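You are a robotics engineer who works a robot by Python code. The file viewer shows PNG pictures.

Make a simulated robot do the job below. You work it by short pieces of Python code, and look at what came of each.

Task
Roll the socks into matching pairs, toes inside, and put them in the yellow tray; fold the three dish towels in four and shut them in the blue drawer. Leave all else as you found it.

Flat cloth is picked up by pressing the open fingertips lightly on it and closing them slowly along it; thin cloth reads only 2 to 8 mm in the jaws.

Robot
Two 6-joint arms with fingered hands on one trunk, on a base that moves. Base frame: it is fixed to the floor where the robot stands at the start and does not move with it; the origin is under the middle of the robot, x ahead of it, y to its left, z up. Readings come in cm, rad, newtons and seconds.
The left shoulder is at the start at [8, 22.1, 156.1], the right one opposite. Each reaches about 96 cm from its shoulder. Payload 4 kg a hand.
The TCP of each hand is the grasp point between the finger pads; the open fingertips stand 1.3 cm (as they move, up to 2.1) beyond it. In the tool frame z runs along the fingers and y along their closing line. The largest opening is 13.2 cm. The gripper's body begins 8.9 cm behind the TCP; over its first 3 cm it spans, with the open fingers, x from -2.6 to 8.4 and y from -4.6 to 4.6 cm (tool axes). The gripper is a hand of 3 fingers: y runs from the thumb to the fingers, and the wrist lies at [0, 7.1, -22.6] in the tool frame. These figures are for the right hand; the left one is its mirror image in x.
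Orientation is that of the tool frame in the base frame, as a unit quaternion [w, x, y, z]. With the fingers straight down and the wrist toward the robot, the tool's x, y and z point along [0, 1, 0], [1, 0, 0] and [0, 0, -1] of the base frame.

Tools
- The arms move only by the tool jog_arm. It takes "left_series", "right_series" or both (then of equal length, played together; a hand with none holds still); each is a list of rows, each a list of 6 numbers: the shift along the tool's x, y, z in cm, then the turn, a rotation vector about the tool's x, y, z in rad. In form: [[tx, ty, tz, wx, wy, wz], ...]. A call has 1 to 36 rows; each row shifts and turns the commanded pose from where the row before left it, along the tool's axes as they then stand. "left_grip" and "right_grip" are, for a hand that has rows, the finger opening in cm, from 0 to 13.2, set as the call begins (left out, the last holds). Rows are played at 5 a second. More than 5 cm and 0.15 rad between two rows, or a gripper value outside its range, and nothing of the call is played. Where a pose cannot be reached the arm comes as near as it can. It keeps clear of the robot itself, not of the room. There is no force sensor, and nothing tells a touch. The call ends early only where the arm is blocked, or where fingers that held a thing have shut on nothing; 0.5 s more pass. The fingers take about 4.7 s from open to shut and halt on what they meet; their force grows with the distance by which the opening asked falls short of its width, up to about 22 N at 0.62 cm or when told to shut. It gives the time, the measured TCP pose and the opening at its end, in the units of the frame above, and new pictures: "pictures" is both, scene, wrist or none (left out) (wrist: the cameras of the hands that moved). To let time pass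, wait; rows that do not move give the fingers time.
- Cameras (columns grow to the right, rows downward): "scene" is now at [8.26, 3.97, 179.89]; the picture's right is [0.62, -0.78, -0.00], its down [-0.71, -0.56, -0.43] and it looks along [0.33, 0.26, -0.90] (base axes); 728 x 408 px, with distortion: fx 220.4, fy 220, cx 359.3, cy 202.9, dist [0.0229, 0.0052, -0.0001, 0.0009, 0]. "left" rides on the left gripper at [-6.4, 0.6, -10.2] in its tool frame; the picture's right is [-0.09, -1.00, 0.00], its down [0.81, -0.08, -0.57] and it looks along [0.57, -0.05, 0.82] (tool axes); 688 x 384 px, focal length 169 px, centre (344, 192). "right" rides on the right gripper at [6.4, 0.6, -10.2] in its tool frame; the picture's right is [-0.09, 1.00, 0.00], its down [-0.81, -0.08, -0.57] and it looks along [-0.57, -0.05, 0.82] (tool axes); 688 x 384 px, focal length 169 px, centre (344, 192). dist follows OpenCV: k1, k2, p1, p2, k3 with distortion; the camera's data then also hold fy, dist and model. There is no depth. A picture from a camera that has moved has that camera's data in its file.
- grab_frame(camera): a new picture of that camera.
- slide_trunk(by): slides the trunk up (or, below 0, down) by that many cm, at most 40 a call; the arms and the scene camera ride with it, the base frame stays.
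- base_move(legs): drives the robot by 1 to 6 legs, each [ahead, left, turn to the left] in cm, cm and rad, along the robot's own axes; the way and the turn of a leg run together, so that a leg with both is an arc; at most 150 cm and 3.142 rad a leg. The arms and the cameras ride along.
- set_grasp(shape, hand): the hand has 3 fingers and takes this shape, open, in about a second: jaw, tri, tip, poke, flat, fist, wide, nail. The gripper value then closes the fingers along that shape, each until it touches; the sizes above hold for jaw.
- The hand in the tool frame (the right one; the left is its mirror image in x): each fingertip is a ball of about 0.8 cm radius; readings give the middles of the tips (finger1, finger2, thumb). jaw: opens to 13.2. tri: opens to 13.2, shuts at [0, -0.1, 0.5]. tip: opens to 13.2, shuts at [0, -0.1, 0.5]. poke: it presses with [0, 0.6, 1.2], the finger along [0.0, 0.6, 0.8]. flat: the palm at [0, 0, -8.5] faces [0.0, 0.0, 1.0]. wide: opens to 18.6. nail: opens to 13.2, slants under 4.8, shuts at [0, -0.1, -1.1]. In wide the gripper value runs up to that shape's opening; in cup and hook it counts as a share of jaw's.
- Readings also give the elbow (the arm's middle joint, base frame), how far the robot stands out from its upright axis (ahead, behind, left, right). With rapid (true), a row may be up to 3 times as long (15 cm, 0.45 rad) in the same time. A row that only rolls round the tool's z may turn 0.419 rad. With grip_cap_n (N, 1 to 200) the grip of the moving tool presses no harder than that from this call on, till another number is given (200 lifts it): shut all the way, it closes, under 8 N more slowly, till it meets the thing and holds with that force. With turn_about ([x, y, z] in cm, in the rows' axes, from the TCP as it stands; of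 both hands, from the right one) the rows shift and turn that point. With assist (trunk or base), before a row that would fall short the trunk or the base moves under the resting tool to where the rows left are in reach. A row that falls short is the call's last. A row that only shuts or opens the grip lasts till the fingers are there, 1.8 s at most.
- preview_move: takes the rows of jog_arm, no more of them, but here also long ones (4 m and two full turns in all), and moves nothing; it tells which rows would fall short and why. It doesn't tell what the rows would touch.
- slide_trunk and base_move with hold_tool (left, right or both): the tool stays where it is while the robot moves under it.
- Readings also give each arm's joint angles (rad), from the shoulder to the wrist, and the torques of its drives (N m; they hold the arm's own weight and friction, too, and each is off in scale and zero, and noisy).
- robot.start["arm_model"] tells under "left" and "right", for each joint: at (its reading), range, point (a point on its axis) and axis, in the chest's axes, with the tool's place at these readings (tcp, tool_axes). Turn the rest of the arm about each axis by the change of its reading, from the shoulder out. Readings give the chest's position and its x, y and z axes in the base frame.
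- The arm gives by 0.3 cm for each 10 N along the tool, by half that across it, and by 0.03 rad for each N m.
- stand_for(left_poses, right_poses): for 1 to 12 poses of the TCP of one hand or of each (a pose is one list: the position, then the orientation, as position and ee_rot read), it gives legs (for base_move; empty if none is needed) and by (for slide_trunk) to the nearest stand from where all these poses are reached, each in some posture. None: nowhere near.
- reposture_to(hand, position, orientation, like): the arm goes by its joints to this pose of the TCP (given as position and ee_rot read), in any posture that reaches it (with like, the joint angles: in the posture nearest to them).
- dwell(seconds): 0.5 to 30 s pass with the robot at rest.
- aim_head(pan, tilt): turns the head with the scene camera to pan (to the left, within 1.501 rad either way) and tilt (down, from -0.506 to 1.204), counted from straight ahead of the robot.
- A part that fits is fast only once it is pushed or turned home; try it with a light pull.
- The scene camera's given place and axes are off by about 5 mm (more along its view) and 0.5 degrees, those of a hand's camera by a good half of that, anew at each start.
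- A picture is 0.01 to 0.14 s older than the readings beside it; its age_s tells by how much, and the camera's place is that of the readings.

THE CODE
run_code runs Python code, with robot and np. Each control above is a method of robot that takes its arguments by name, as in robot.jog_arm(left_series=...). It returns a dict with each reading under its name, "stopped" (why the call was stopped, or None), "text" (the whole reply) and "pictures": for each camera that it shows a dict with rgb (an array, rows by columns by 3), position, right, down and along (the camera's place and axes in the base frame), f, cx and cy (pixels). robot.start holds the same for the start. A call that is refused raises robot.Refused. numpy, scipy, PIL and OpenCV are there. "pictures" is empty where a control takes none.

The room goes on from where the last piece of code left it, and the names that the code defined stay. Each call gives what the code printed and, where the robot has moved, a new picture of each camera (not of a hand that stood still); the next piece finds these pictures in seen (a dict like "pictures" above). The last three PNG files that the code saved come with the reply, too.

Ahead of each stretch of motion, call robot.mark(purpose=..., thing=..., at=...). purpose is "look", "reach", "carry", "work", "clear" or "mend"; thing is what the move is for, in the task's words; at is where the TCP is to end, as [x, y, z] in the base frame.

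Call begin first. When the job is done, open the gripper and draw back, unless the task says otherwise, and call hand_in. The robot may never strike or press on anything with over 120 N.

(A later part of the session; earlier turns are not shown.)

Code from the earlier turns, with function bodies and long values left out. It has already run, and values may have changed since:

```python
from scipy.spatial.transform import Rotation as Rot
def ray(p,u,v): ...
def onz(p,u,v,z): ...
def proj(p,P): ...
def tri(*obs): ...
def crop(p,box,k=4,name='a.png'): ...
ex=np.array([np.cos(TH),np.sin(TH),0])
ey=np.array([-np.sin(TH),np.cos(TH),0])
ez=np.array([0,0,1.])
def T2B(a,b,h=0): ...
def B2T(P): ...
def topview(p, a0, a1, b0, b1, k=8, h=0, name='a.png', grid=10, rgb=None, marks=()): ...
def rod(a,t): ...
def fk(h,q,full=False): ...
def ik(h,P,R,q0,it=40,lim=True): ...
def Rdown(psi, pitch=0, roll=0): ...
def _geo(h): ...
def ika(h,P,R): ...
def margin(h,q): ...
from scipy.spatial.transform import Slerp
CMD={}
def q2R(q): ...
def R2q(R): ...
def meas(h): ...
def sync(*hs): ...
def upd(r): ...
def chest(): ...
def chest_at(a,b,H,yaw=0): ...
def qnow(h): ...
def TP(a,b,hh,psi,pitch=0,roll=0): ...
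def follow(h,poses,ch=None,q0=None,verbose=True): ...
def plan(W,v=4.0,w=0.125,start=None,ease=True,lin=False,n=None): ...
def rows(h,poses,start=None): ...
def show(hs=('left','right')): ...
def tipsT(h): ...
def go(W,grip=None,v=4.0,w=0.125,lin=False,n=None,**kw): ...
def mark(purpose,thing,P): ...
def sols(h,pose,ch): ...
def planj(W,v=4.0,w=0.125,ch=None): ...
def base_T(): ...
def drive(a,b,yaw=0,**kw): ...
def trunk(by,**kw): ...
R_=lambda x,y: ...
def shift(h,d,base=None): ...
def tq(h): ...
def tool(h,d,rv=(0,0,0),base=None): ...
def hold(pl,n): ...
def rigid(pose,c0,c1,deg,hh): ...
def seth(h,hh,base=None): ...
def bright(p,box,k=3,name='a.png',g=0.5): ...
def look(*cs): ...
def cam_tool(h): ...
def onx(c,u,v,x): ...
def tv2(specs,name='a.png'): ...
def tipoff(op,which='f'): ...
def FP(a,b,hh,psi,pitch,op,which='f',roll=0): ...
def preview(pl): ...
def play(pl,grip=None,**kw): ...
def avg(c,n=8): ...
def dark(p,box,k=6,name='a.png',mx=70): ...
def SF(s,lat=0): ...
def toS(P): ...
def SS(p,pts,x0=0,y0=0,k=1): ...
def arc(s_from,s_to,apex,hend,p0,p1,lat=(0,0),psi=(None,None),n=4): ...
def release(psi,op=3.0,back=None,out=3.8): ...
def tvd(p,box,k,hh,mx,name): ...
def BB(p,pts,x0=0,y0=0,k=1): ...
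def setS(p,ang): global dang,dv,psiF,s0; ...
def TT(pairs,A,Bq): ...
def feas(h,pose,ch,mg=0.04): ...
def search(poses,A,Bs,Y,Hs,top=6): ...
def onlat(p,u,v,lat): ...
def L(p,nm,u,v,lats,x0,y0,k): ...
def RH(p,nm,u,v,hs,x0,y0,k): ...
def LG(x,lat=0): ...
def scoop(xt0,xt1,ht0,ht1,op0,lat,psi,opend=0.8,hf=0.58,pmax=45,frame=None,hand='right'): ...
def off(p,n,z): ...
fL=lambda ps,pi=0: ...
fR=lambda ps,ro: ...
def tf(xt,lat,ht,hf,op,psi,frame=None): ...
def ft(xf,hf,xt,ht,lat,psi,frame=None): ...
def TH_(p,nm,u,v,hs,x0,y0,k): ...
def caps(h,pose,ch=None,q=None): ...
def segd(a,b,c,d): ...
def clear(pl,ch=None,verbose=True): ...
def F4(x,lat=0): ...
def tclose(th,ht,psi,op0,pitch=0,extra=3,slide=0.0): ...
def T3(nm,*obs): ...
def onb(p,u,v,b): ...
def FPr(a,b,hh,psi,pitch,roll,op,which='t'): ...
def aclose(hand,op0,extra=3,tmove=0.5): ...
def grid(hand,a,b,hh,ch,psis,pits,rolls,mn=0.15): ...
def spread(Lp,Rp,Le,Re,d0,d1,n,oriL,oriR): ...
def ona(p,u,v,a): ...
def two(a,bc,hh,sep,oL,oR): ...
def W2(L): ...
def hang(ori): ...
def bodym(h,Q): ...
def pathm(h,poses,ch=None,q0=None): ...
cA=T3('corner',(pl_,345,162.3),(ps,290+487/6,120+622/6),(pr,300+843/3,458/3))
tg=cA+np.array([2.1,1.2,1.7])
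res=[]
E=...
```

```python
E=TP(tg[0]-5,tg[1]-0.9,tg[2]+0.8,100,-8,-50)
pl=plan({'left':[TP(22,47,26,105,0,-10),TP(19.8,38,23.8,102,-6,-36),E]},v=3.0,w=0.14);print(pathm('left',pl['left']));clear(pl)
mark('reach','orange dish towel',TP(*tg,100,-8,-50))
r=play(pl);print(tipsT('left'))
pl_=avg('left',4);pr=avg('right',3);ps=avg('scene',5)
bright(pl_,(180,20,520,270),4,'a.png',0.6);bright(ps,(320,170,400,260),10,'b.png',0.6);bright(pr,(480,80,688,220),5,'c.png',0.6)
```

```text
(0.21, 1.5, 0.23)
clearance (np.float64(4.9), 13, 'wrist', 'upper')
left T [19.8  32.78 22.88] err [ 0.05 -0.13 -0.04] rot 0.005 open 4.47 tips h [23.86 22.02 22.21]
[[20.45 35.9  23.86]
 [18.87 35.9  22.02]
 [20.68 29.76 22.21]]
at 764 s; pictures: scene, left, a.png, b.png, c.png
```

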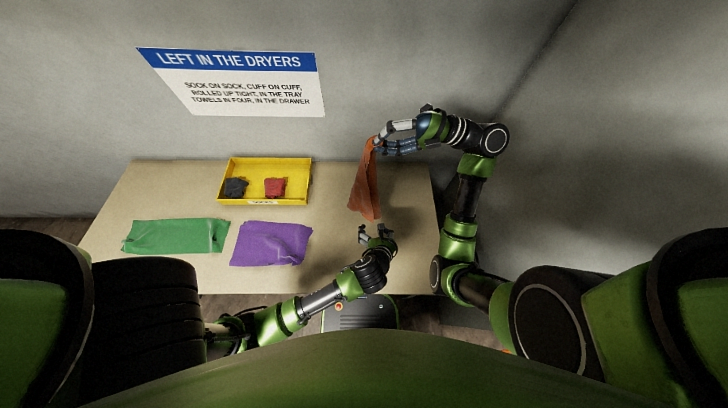

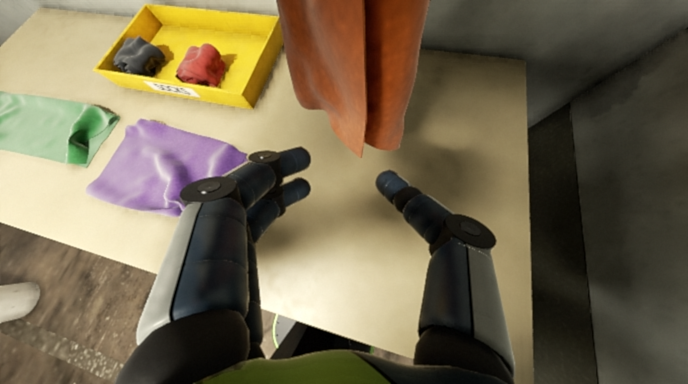

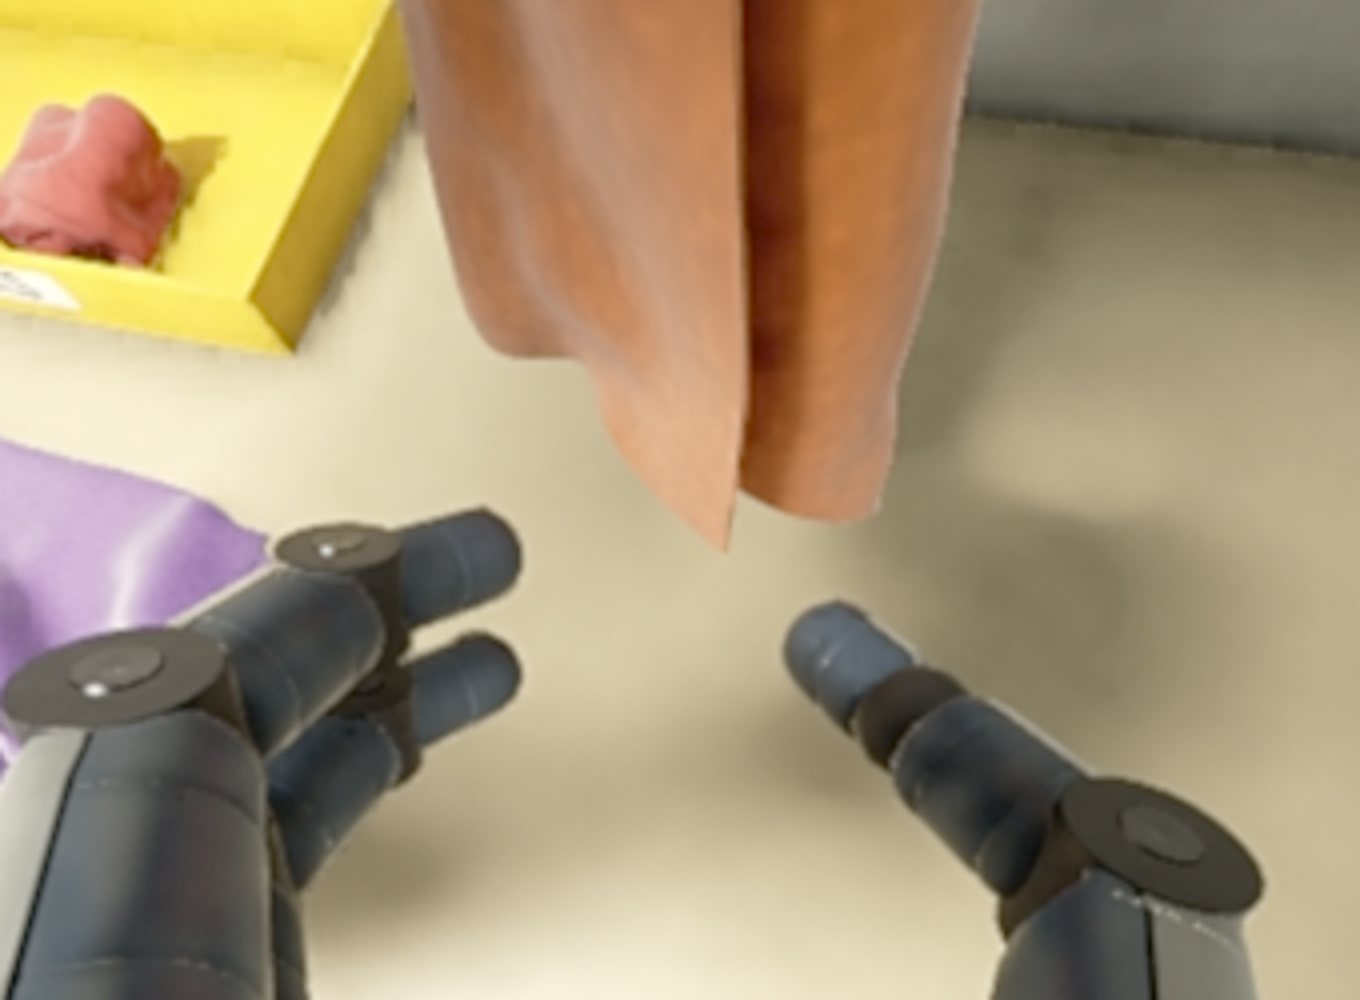

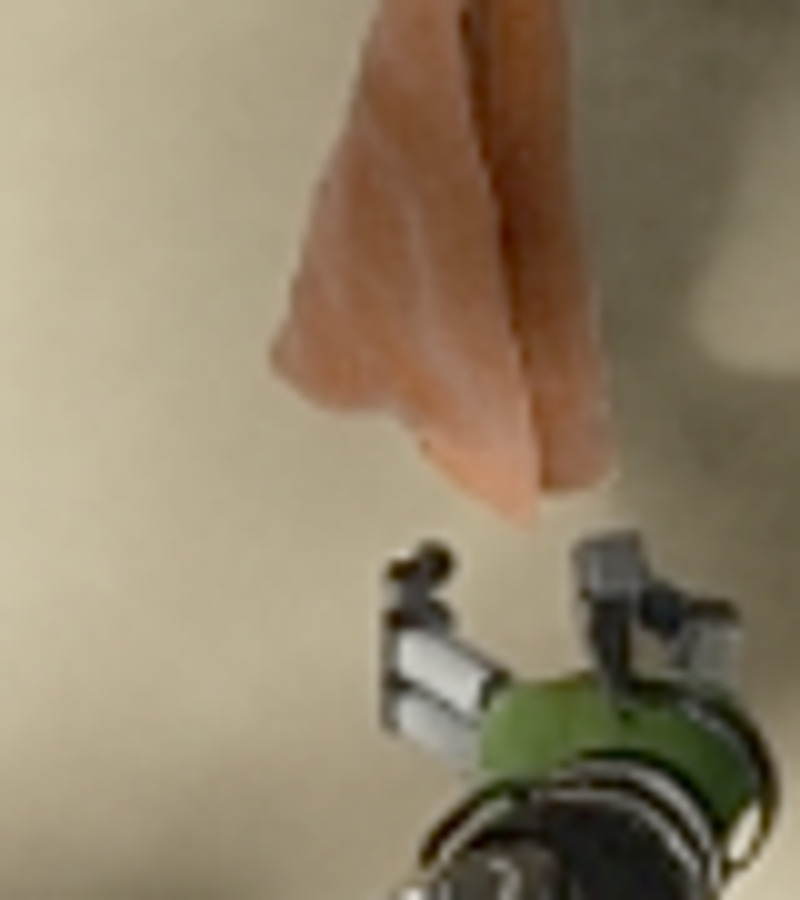

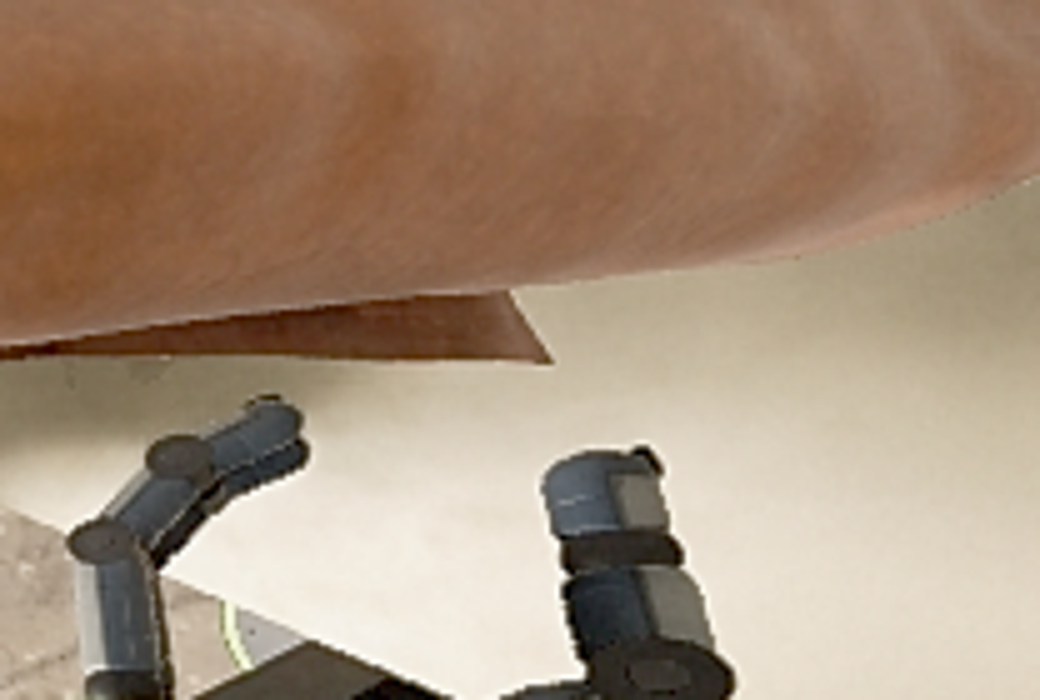

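```python
cA=T3('corner',(pl_,180+725/4,20+551/4),(pr,480+552/5,80+363/5),(ps,373,222.8))
tg=cA+np.array([2.1,0.9,1.7])
pl=plan({'left':[TP(tg[0]-2.3,tg[1]-0.5,tg[2]+0.4,100,-8,-50),TP(*tg,102,-8,-51)]},v=1.3);clear(pl)
r=play(pl);print(tipsT('left'))
pl_=avg('left',3);pr=avg('right',3)
bright(pl_,(220,60,480,270),4,'a.png',0.6);bright(pr,(480,80,688,220),5,'c.png',0.6)
```

```text
corner [22.9 31.9 20.7] [0.24 0.07 0.21]
clearance (np.float64(4.9), 0, 'wrist', 'upper')
left T [25.09 32.72 22.26] err [ 0.04 -0.11 -0.09] rot 0.005 open 4.47 tips h [23.27 21.41 21.58]
[[25.64 35.85 23.27]
 [24.08 35.82 21.41]
 [26.07 29.73 21.58]]
at 766 s; pictures: scene, left, a.png, c.png
```

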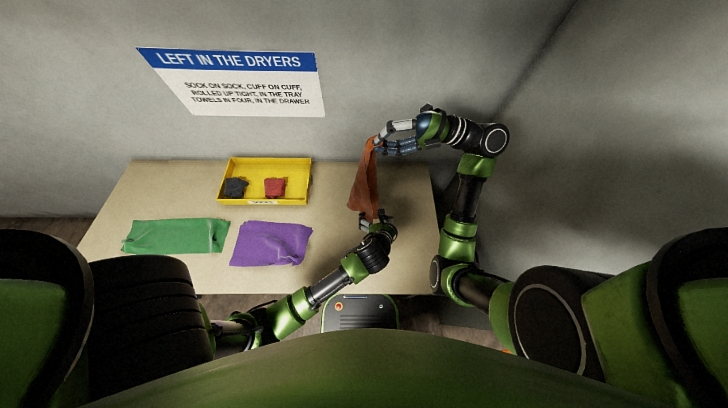

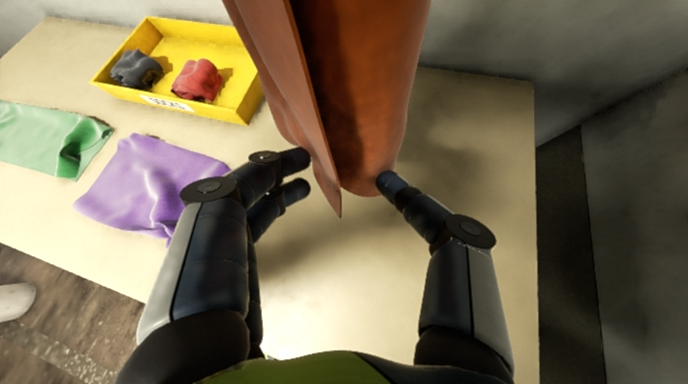

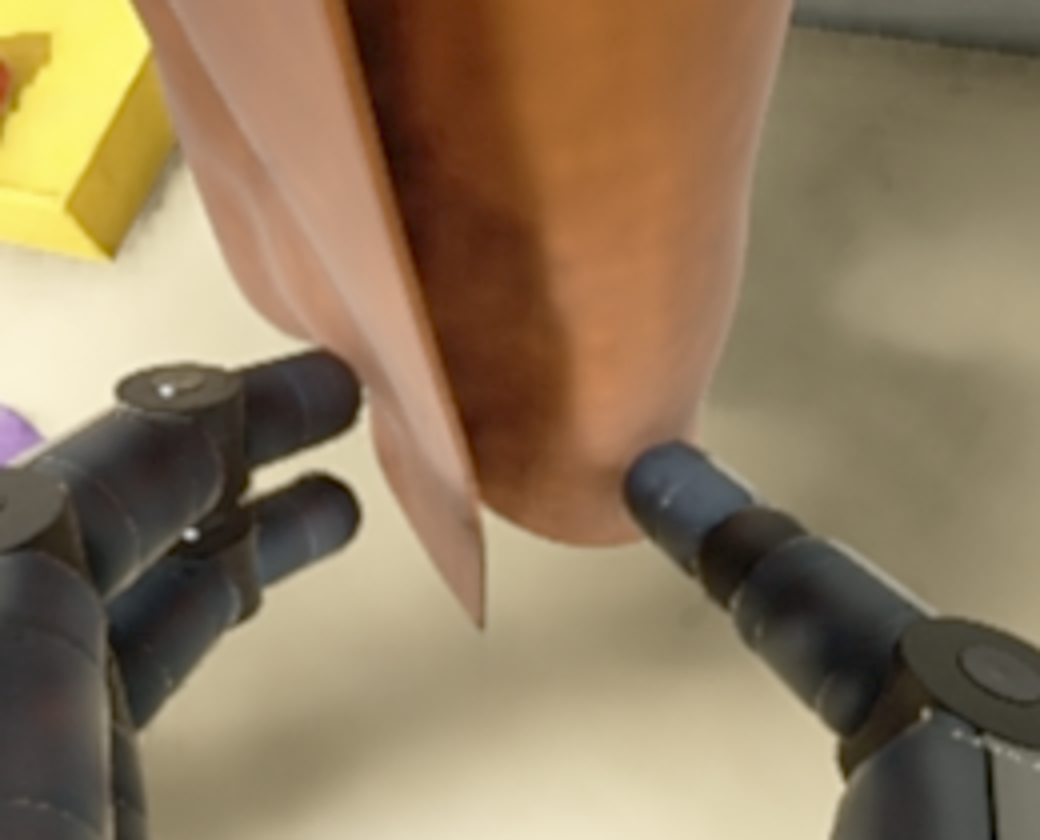

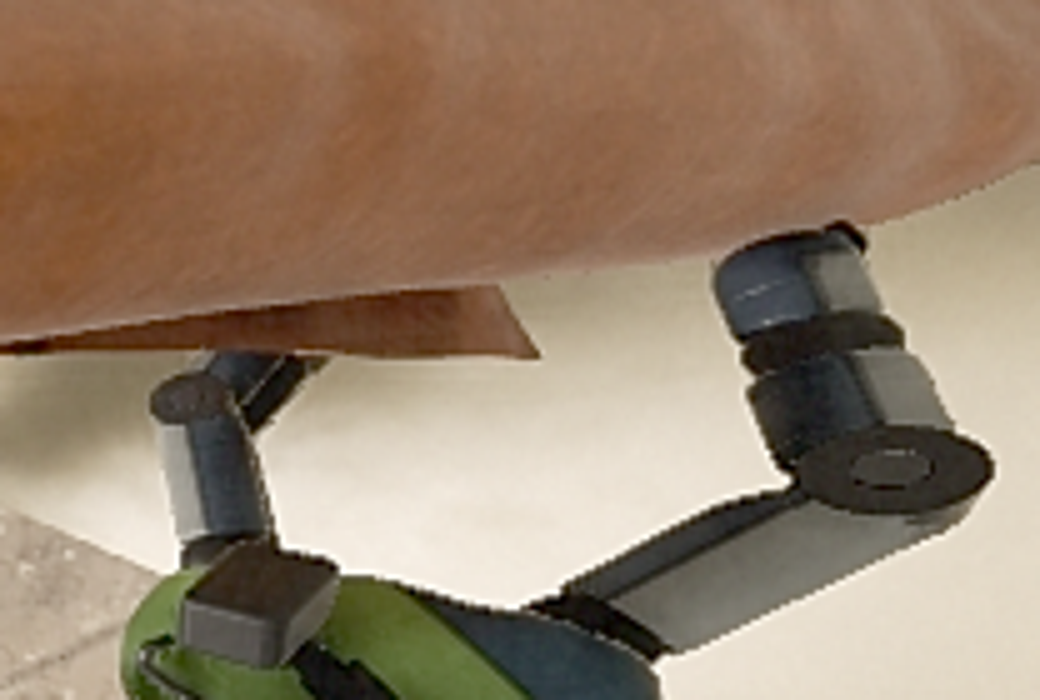

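```python
mark('work','orange dish towel',shift('left',[-0.1,0.6,0]))
r=play(hold(plan({'left':[shift('left',[-0.1,0.6,0])]},n=4,ease=False),6),grip={'left':0},grip_cap_n=14)
pl_=avg('left',3);bright(pl_,(220,60,480,270),4,'a.png',0.6)
d=np.linalg.norm(CMD['left'][0]-CMD['right'][0]);print('dist',d)
M=np.stack([ex,ey,ez])  # base->table
RL=M@CMD['left'][1];u=np.array([0.24,0.09,0.97]);n_=RL[:,1];u=u-n_*(u@n_);u/=np.linalg.norm(u);v=np.cross(n_,u)
uL,vL=RL.T@u,RL.T@v;print('left tool: long',uL.round(2),'short',vL.round(2))
uR,vR=np.array([0.64,0,0.77]),np.array([0.77,0,-0.64])
def mis(hand,ori,short):
    R=M@TP(0,0,0,*ori)[1];u,v=(uL,vL) if hand=='left' else (uR,vR);U=np.array([0,-1. if hand=='left' else 1.,0]);V=np.array(short,float);V/=np.linalg.norm(V)
    A=np.stack([R@u,R@v,np.cross(R@u,R@v)],1);B=np.stack([U,V,np.cross(U,V)],1)
    return np.degrees(np.linalg.norm(Rot.from_matrix(B@A.T).as_rotvec()))
ch=chest_at(-30,36.5,156.1)
for hand,b,psis,pits,ros in [('left',54,range(-30,121,15),(-60,-45,-30,-15,0,15,30),(-45,-30,-15,0,15,30)),('right',19,range(-180,-29,15),(0,15,30,45,60),(-45,-30,-15,0,15,30))]:
    for (a,hh,sh) in [(16,34,(0.5,0,-1)),(33,13,(0.5,0,-1)),(20,3.5,(1,0,-0.2))]:
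        out=[]
        for psi in psis:
            for pit in pits:
                for ro in ros:
                    if hh<5 and (M@TP(0,0,0,psi,pit,ro)[1])[2,2]>-0.68: continue
                    m=mis(hand,(psi,pit,ro),sh)
                    if m<100:
                        f=feas(hand,TP(a,b,hh,psi,pit,ro),ch)
                        if f>0.12: out.append((int(m),round(float(f),2),psi,pit,ro))
        print(hand,a,hh,sorted(out)[:6])
```

```text
left T [25.05 33.34 22.31] err [ 0.1  -0.09 -0.04] rot 0.006 open 0.0 tips h [22.83 21.13 21.85]
dist 34.88779284581598
left tool: long [-0.91 -0.   -0.41] short [-0.41  0.    0.91]
left 16 34 [(34, 0.13, 0, -60, 15), (35, 0.14, -15, -60, 30), (37, 0.16, 15, -60, 0), (40, 0.13, -15, -60, 15), (41, 0.12, 0, -60, 0), (42, 0.14, 30, -60, -15)]
left 33 13 [(6, 0.24, 0, -30, 30), (9, 0.24, 0, -30, 15), (13, 0.24, 15, -30, 15), (13, 0.28, -15, -30, 30), (18, 0.14, 15, -15, 15), (18, 0.15, -15, -15, 30)]
left 20 3.5 [(34, 0.29, 0, -45, 15), (34, 0.54, 15, -45, 15), (35, 0.31, 15, -45, 0), (35, 0.35, 30, -45, 0), (37, 0.32, 45, -45, -15), (37, 0.33, 30, -45, -15)]
right 16 34 [(67, 0.19, -135, 60, -45), (68, 0.23, -135, 45, -45), (72, 0.21, -135, 30, -45), (72, 0.43, -150, 45, -45), (73, 0.4, -150, 60, -45), (74, 0.14, -120, 60, -30)]
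right 33 13 [(78, 0.29, -165, 30, -45), (81, 0.33, -165, 15, -45), (84, 0.59, -180, 30, -45), (85, 0.23, -165, 0, -45), (85, 0.58, -180, 15, -45), (86, 0.26, -150, 45, -30)]
right 20 3.5 [(74, 0.26, -90, 30, 0), (77, 0.2, -135, 30, -30), (77, 0.28, -75, 30, 15), (79, 0.41, -120, 30, -15), (80, 0.34, -135, 45, -15), (81, 0.18, -90, 15, -15)]
at 769 s; pictures: scene, left, a.png
```

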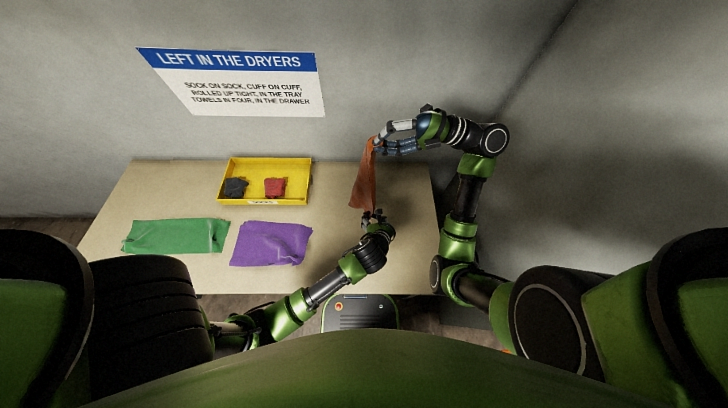

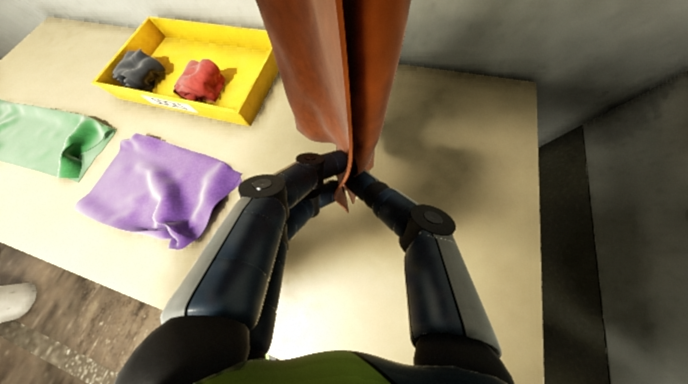

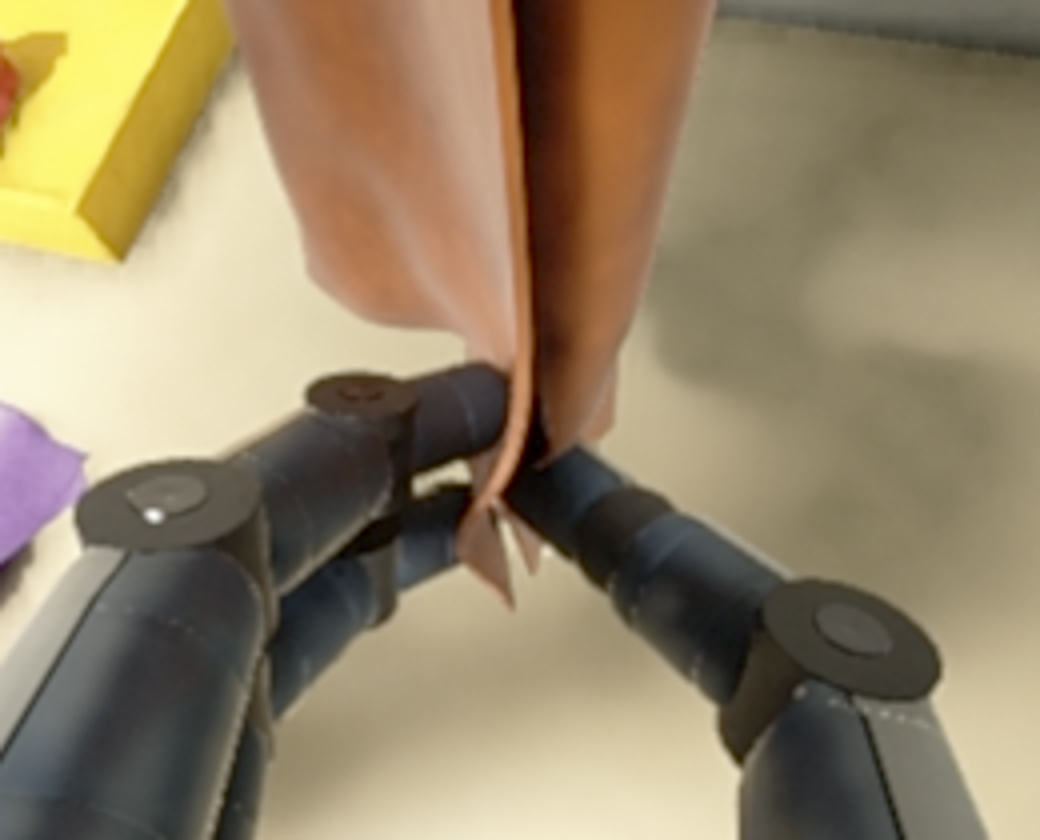

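```python
mark('work','orange dish towel',TP(17,52.5,35,30,-50,-15))
r=drive(-30,36,0);show()
Lp=B2T(CMD['left'][0]);Rp=B2T(CMD['right'][0])
def spread2(Lp,Rp,Le,Re,d0,d1,n,oriL,oriR,sag=1.5):
    Wl=[];Wr=[];v0=(Rp-Lp)/np.linalg.norm(Rp-Lp);v1=(Re-Le)/np.linalg.norm(Re-Le)
    sl=Slerp([0,1],Rot.from_matrix([CMD['left'][1],TP(0,0,0,*oriL)[1]]));sr=Slerp([0,1],Rot.from_matrix([CMD['right'][1],TP(0,0,0,*oriR)[1]]))
    for t in np.linspace(0,1,n+1)[1:]:
        c=(Lp+Rp)/2*(1-t)+(Le+Re)/2*t;v=v0*(1-t)+v1*t;v/=np.linalg.norm(v);d=d0+(d1-d0)*t-sag*np.sin(np.pi*t)
        Wl.append((T2B(*(c-v*d/2)),sl(t).as_matrix()));Wr.append((T2B(*(c+v*d/2)),sr(t).as_matrix()))
    return {'left':Wl,'right':Wr}
for oL in [(30,-50,-15),(45,-45,-25),(30,-55,-20),(20,-50,-10)]:
  for oR in [(-95,45,-5),(-110,45,-20)]:
    W=spread2(Lp,Rp,np.array([19,52.7,35.]),np.array([19,17.9,35.]),34.9,34.8,5,oL,oR)
    pl=plan(W,v=2.8);print(oL,oR,pathm('left',pl['left']),pathm('right',pl['right']),clear(pl,verbose=False))
pl_=avg('left',2);bright(pl_,(220,60,480,270),4,'a.png',0.6)
```

```text
base [-30.09  36.42  -0.  ]
left T [12.94 32.5  22.25] err [0. 0. 0.] rot 0.000 open 0.0 tips h [22.84 21.07 21.73]
right T [16.95 31.92 56.94] err [0. 0. 0.] rot 0.000 open 0.0 tips h [56.14 56.38 57.26]
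(30, -50, -15) (-95, 45, -5) (0.01, 3.3, 0.25) (0.06, 12.0, 0.07) (np.float64(8.1), 0, 'wrist', 'upper')
(30, -50, -15) (-110, 45, -20) (0.01, 3.3, 0.25) (0.12, 12.1, 0.06) (np.float64(8.1), 0, 'wrist', 'upper')
(45, -45, -25) (-95, 45, -5) (0.06, 3.3, 0.25) (0.06, 12.0, 0.06) (np.float64(8.3), 0, 'wrist', 'upper')
(45, -45, -25) (-110, 45, -20) (0.06, 3.3, 0.25) (0.12, 12.1, 0.06) (np.float64(8.4), 0, 'wrist', 'upper')
(30, -55, -20) (-95, 45, -5) (0.16, 3.9, 0.24) (0.06, 12.0, 0.07) (np.float64(8.0), 0, 'wrist', 'upper')
(30, -55, -20) (-110, 45, -20) (0.16, 3.9, 0.24) (0.12, 12.1, 0.06) (np.float64(8.0), 0, 'wrist', 'upper')
(20, -50, -10) (-95, 45, -5) (-0.04, 3.2, 0.23) (0.06, 12.0, 0.06) (np.float64(7.9), 0, 'wrist', 'upper')
(20, -50, -10) (-110, 45, -20) (-0.04, 3.2, 0.23) (0.12, 12.1, 0.06) (np.float64(7.9), 0, 'wrist', 'upper')
at 772 s; pictures: scene, right, left, a.png
```

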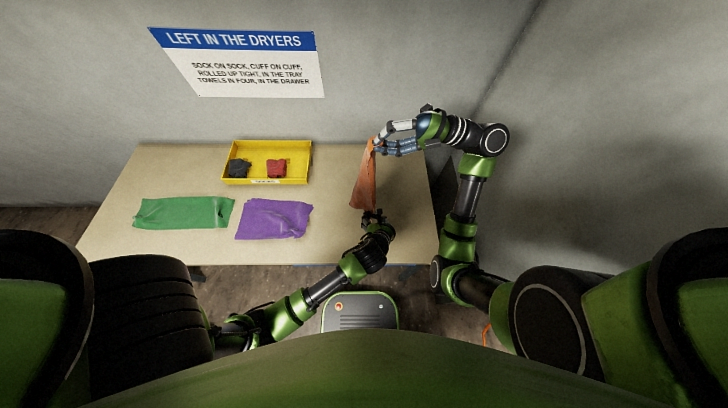

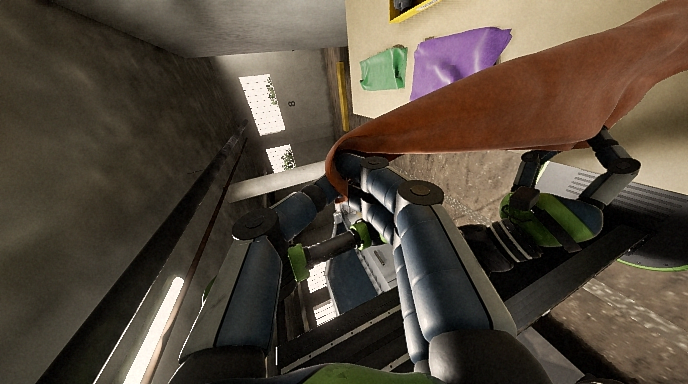

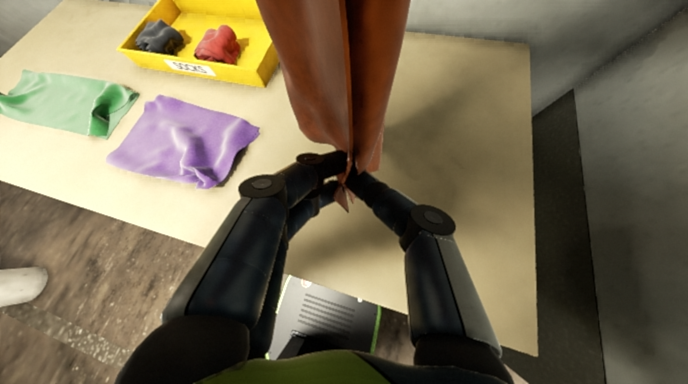

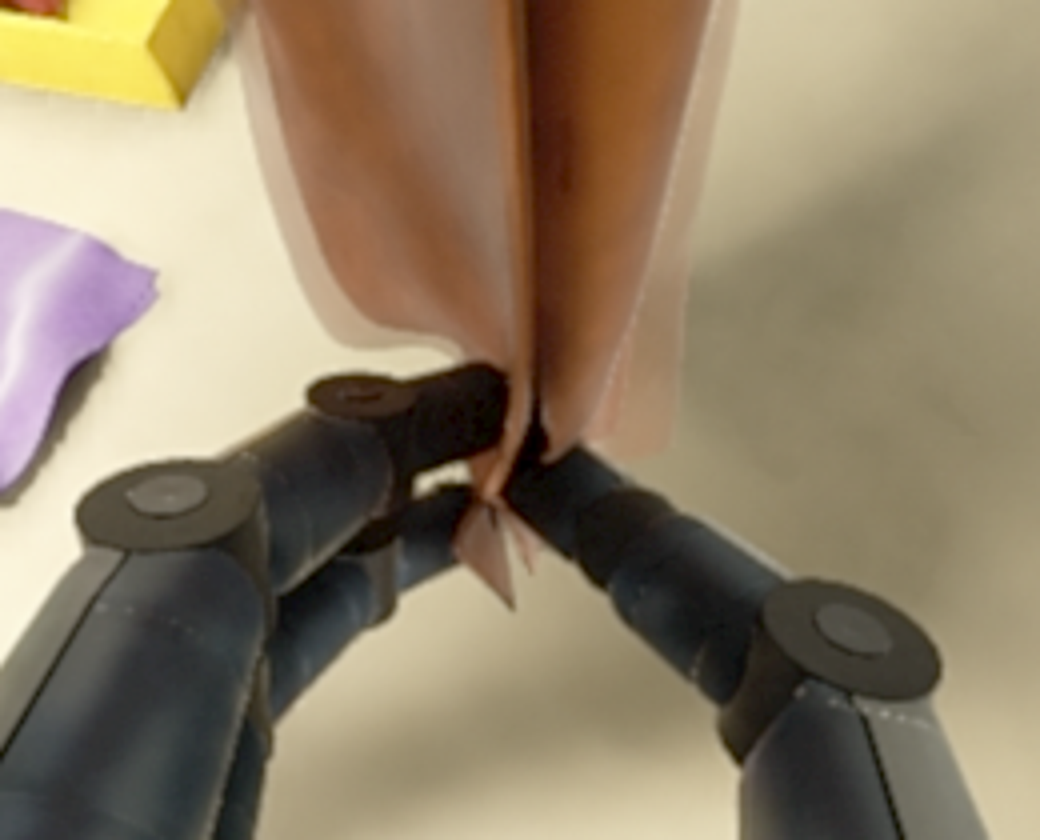

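```python
oL=(30,-55,-20);oR=(-110,45,-20)
W=spread2(Lp,Rp,np.array([19,52.7,35.]),np.array([19,17.9,35.]),34.9,34.8,5,oL,oR)
pl=plan(W,v=2.6)
print('wrist b min',min(B2T(P+R@np.array([0,7.1,-22.6]))[1] for P,R in pl['right']))
r=play(pl)
pr=avg('right',2);ps=avg('scene',4);pl_=avg('left',2)
bright(ps,(280,140,450,260),7,'b.png',0.6)
```

```text
wrist b min -3.870990909968387
left T [18.79 52.67 35.08] err [-0.21 -0.    0.08] rot 0.004 open 0.0 tips h [35.24 35.12 34.  ]
right T [18.8  17.95 34.99] err [-0.19  0.07 -0.01] rot 0.007 open 0.0 tips h [33.78 34.83 35.08]
at 777 s; pictures: scene, right, left, b.png
```

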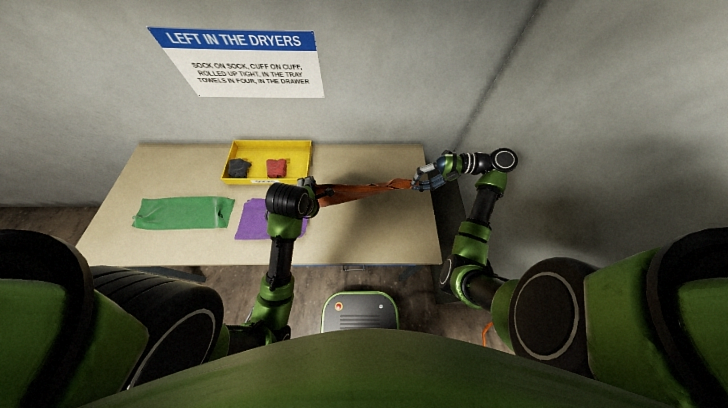

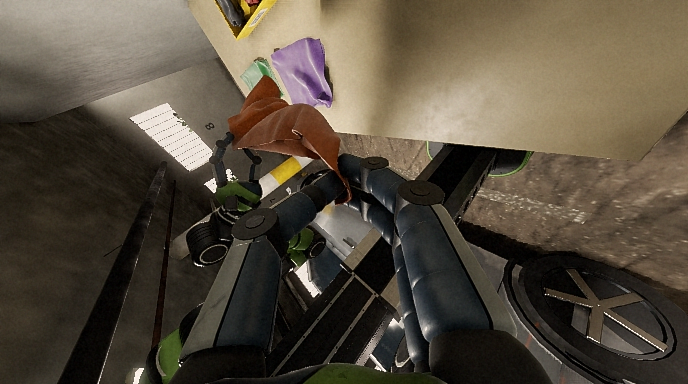

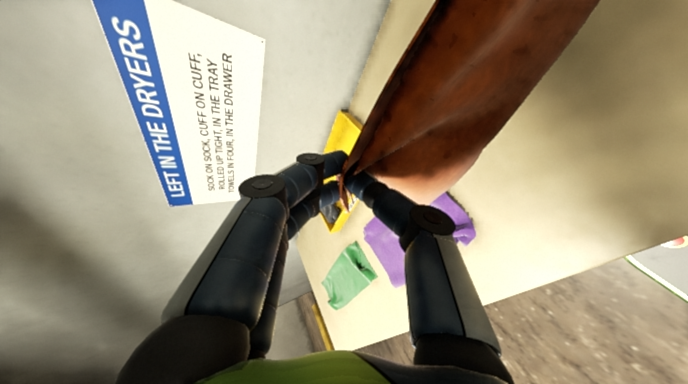

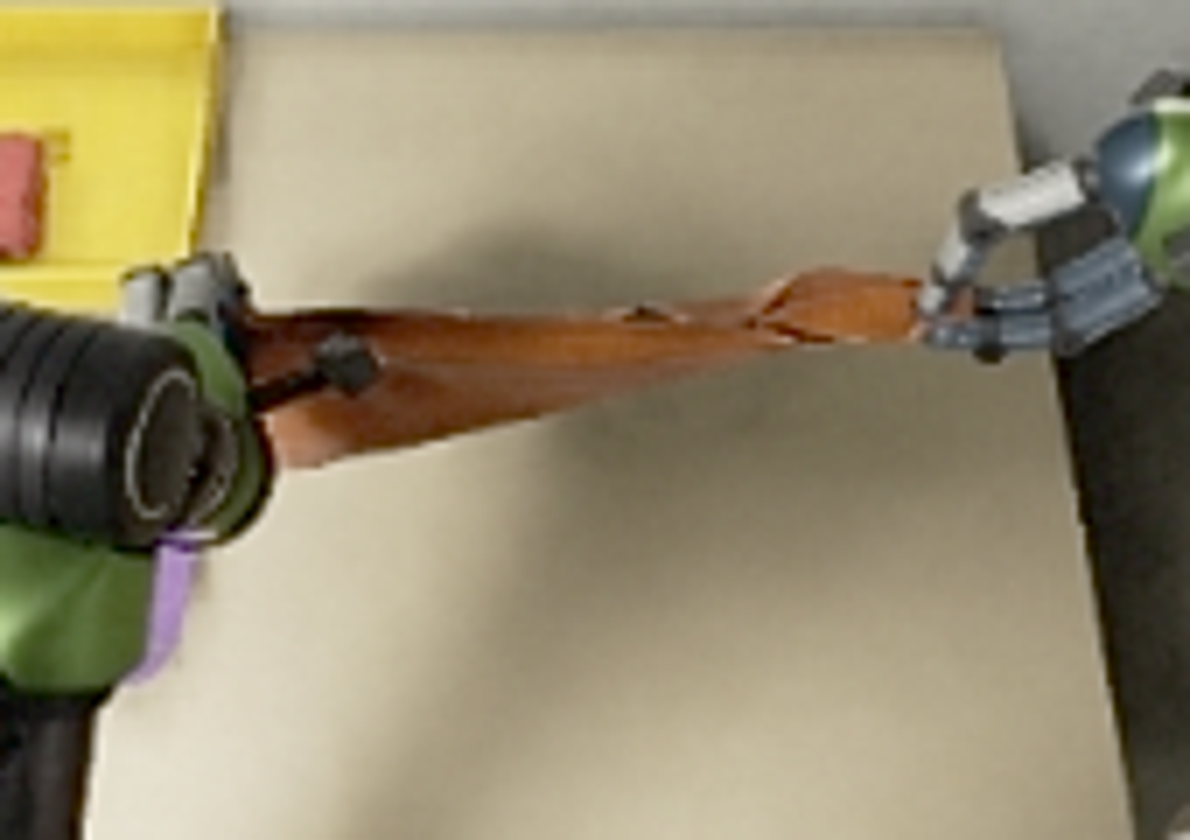

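```python
Lp2=B2T(CMD['left'][0]);Rp2=B2T(CMD['right'][0])
W=spread2(Lp2,Rp2,np.array([16.2,34.0,22.4]),np.array([21,33,57.]),34.8,34.9,5,(102,-8,-51),(-92,68,0))
pl=plan(W,v=2.8);print(pathm('left',pl['left']),pathm('right',pl['right']));clear(pl)
mark('mend','orange dish towel',W['left'][-1])
r=play(pl,quiet=True)
r=play(hold({'left':[CMD['left']]},8),grip={'left':3.0})
upd(robot.dwell(seconds=1.5))
pl_=avg('left',3);pr=avg('right',3);ps=avg('scene',4)
bright(pl_,(220,20,480,270),4,'a.png',0.6);bright(pr,(440,40,688,220),5,'c.png',0.6);bright(ps,(320,130,410,250),8,'b.png',0.6)
```

```text
(0.18, 4.0, 0.23) (0.13, 12.5, 0.06)
clearance (np.float64(8.3), 11, 'wrist', 'upper')
left T [16.11 34.04 22.47] err [-0.09  0.06  0.05] rot 0.006 open 3.04 tips h [23.47 21.54 21.92]
at 785 s; pictures: scene, right, left, a.png, c.png, b.png
```

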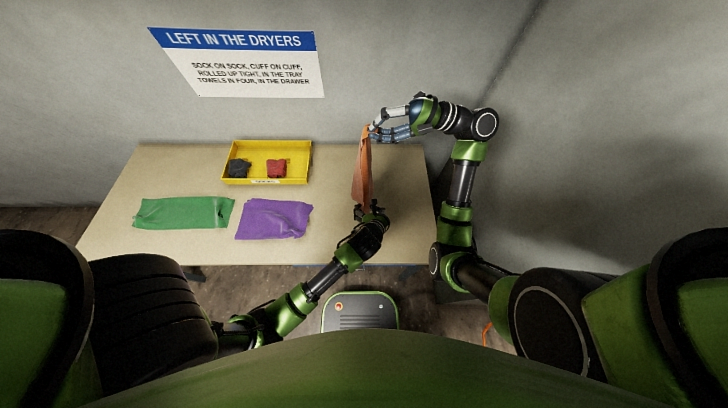

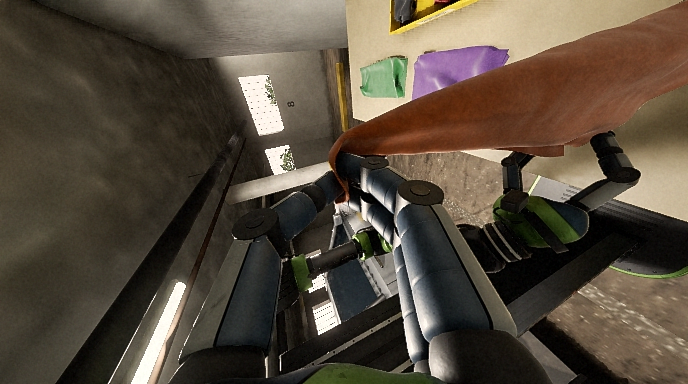

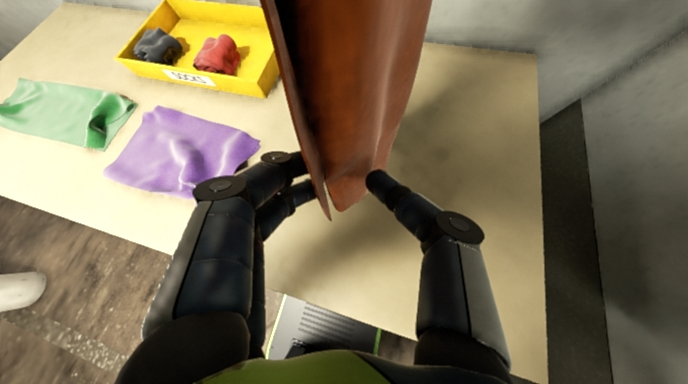

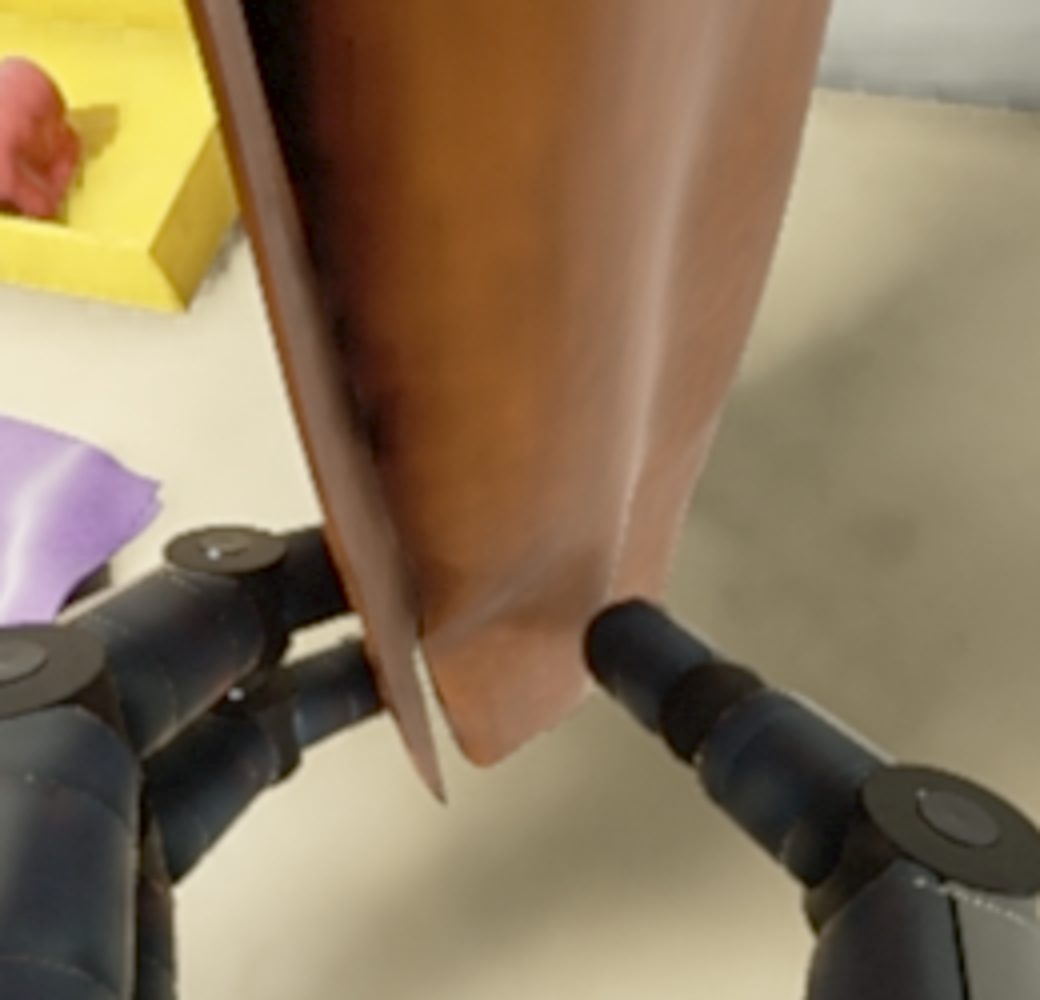

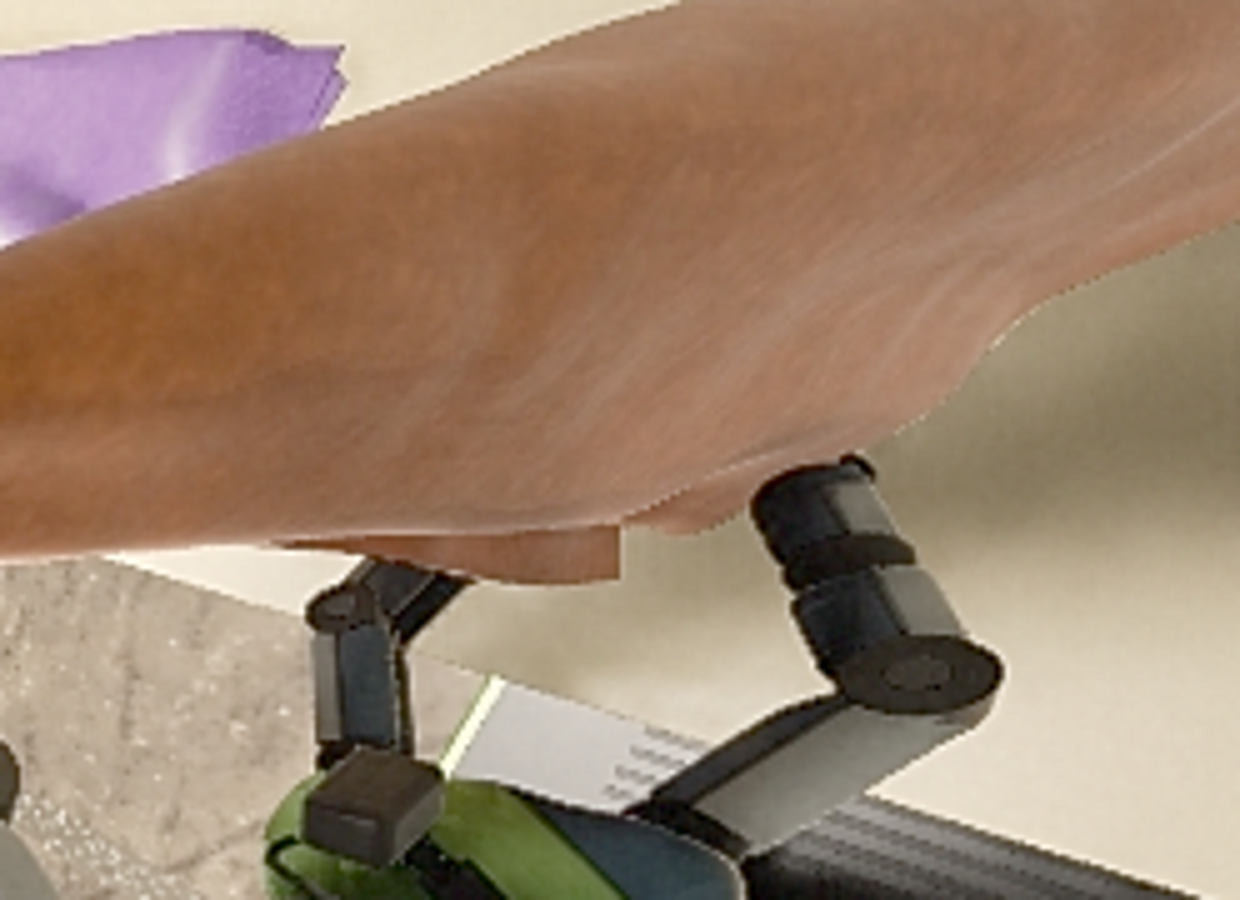

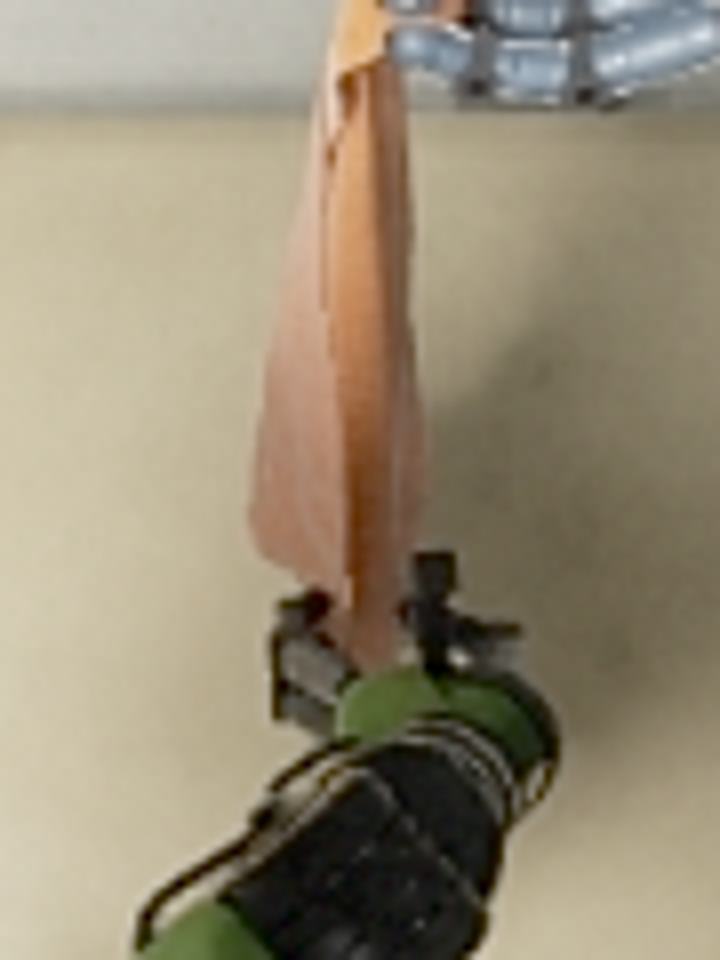

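```python
cA=T3('corner',(pl_,331.2,220.8),(pr,564,156));T3('lobe bottom',(pl_,341.2,212),(pr,580,147));print(tipsT('left'))
r=go({'left':[TP(14.9,34.2,22.0,102,-8,-51),TP(14.8,35.6,21.9,102,-8,-51)]},v=0.8)
upd(robot.dwell(seconds=1.0))
pl_=avg('left',3);pr=avg('right',3);print(tipsT('left'))
bright(pl_,(220,20,480,270),4,'a.png',0.6);bright(pr,(440,40,688,220),5,'c.png',0.6)
```

```text
corner [13.5 34.4 20. ] [0.16 0.16]
lobe bottom [14.6 34.  18. ] [0.22 0.22]
[[16.75 36.39 23.47]
 [15.2  36.33 21.54]
 [16.94 31.79 21.92]]
left T [14.65 35.58 21.99] err [-0.15 -0.    0.09] rot 0.006 open 3.04 tips h [22.99 21.06 21.44]
[[15.31 37.94 23.  ]
 [13.76 37.88 21.07]
 [15.49 33.34 21.45]]
at 788 s; pictures: scene, left, a.png, c.png
```

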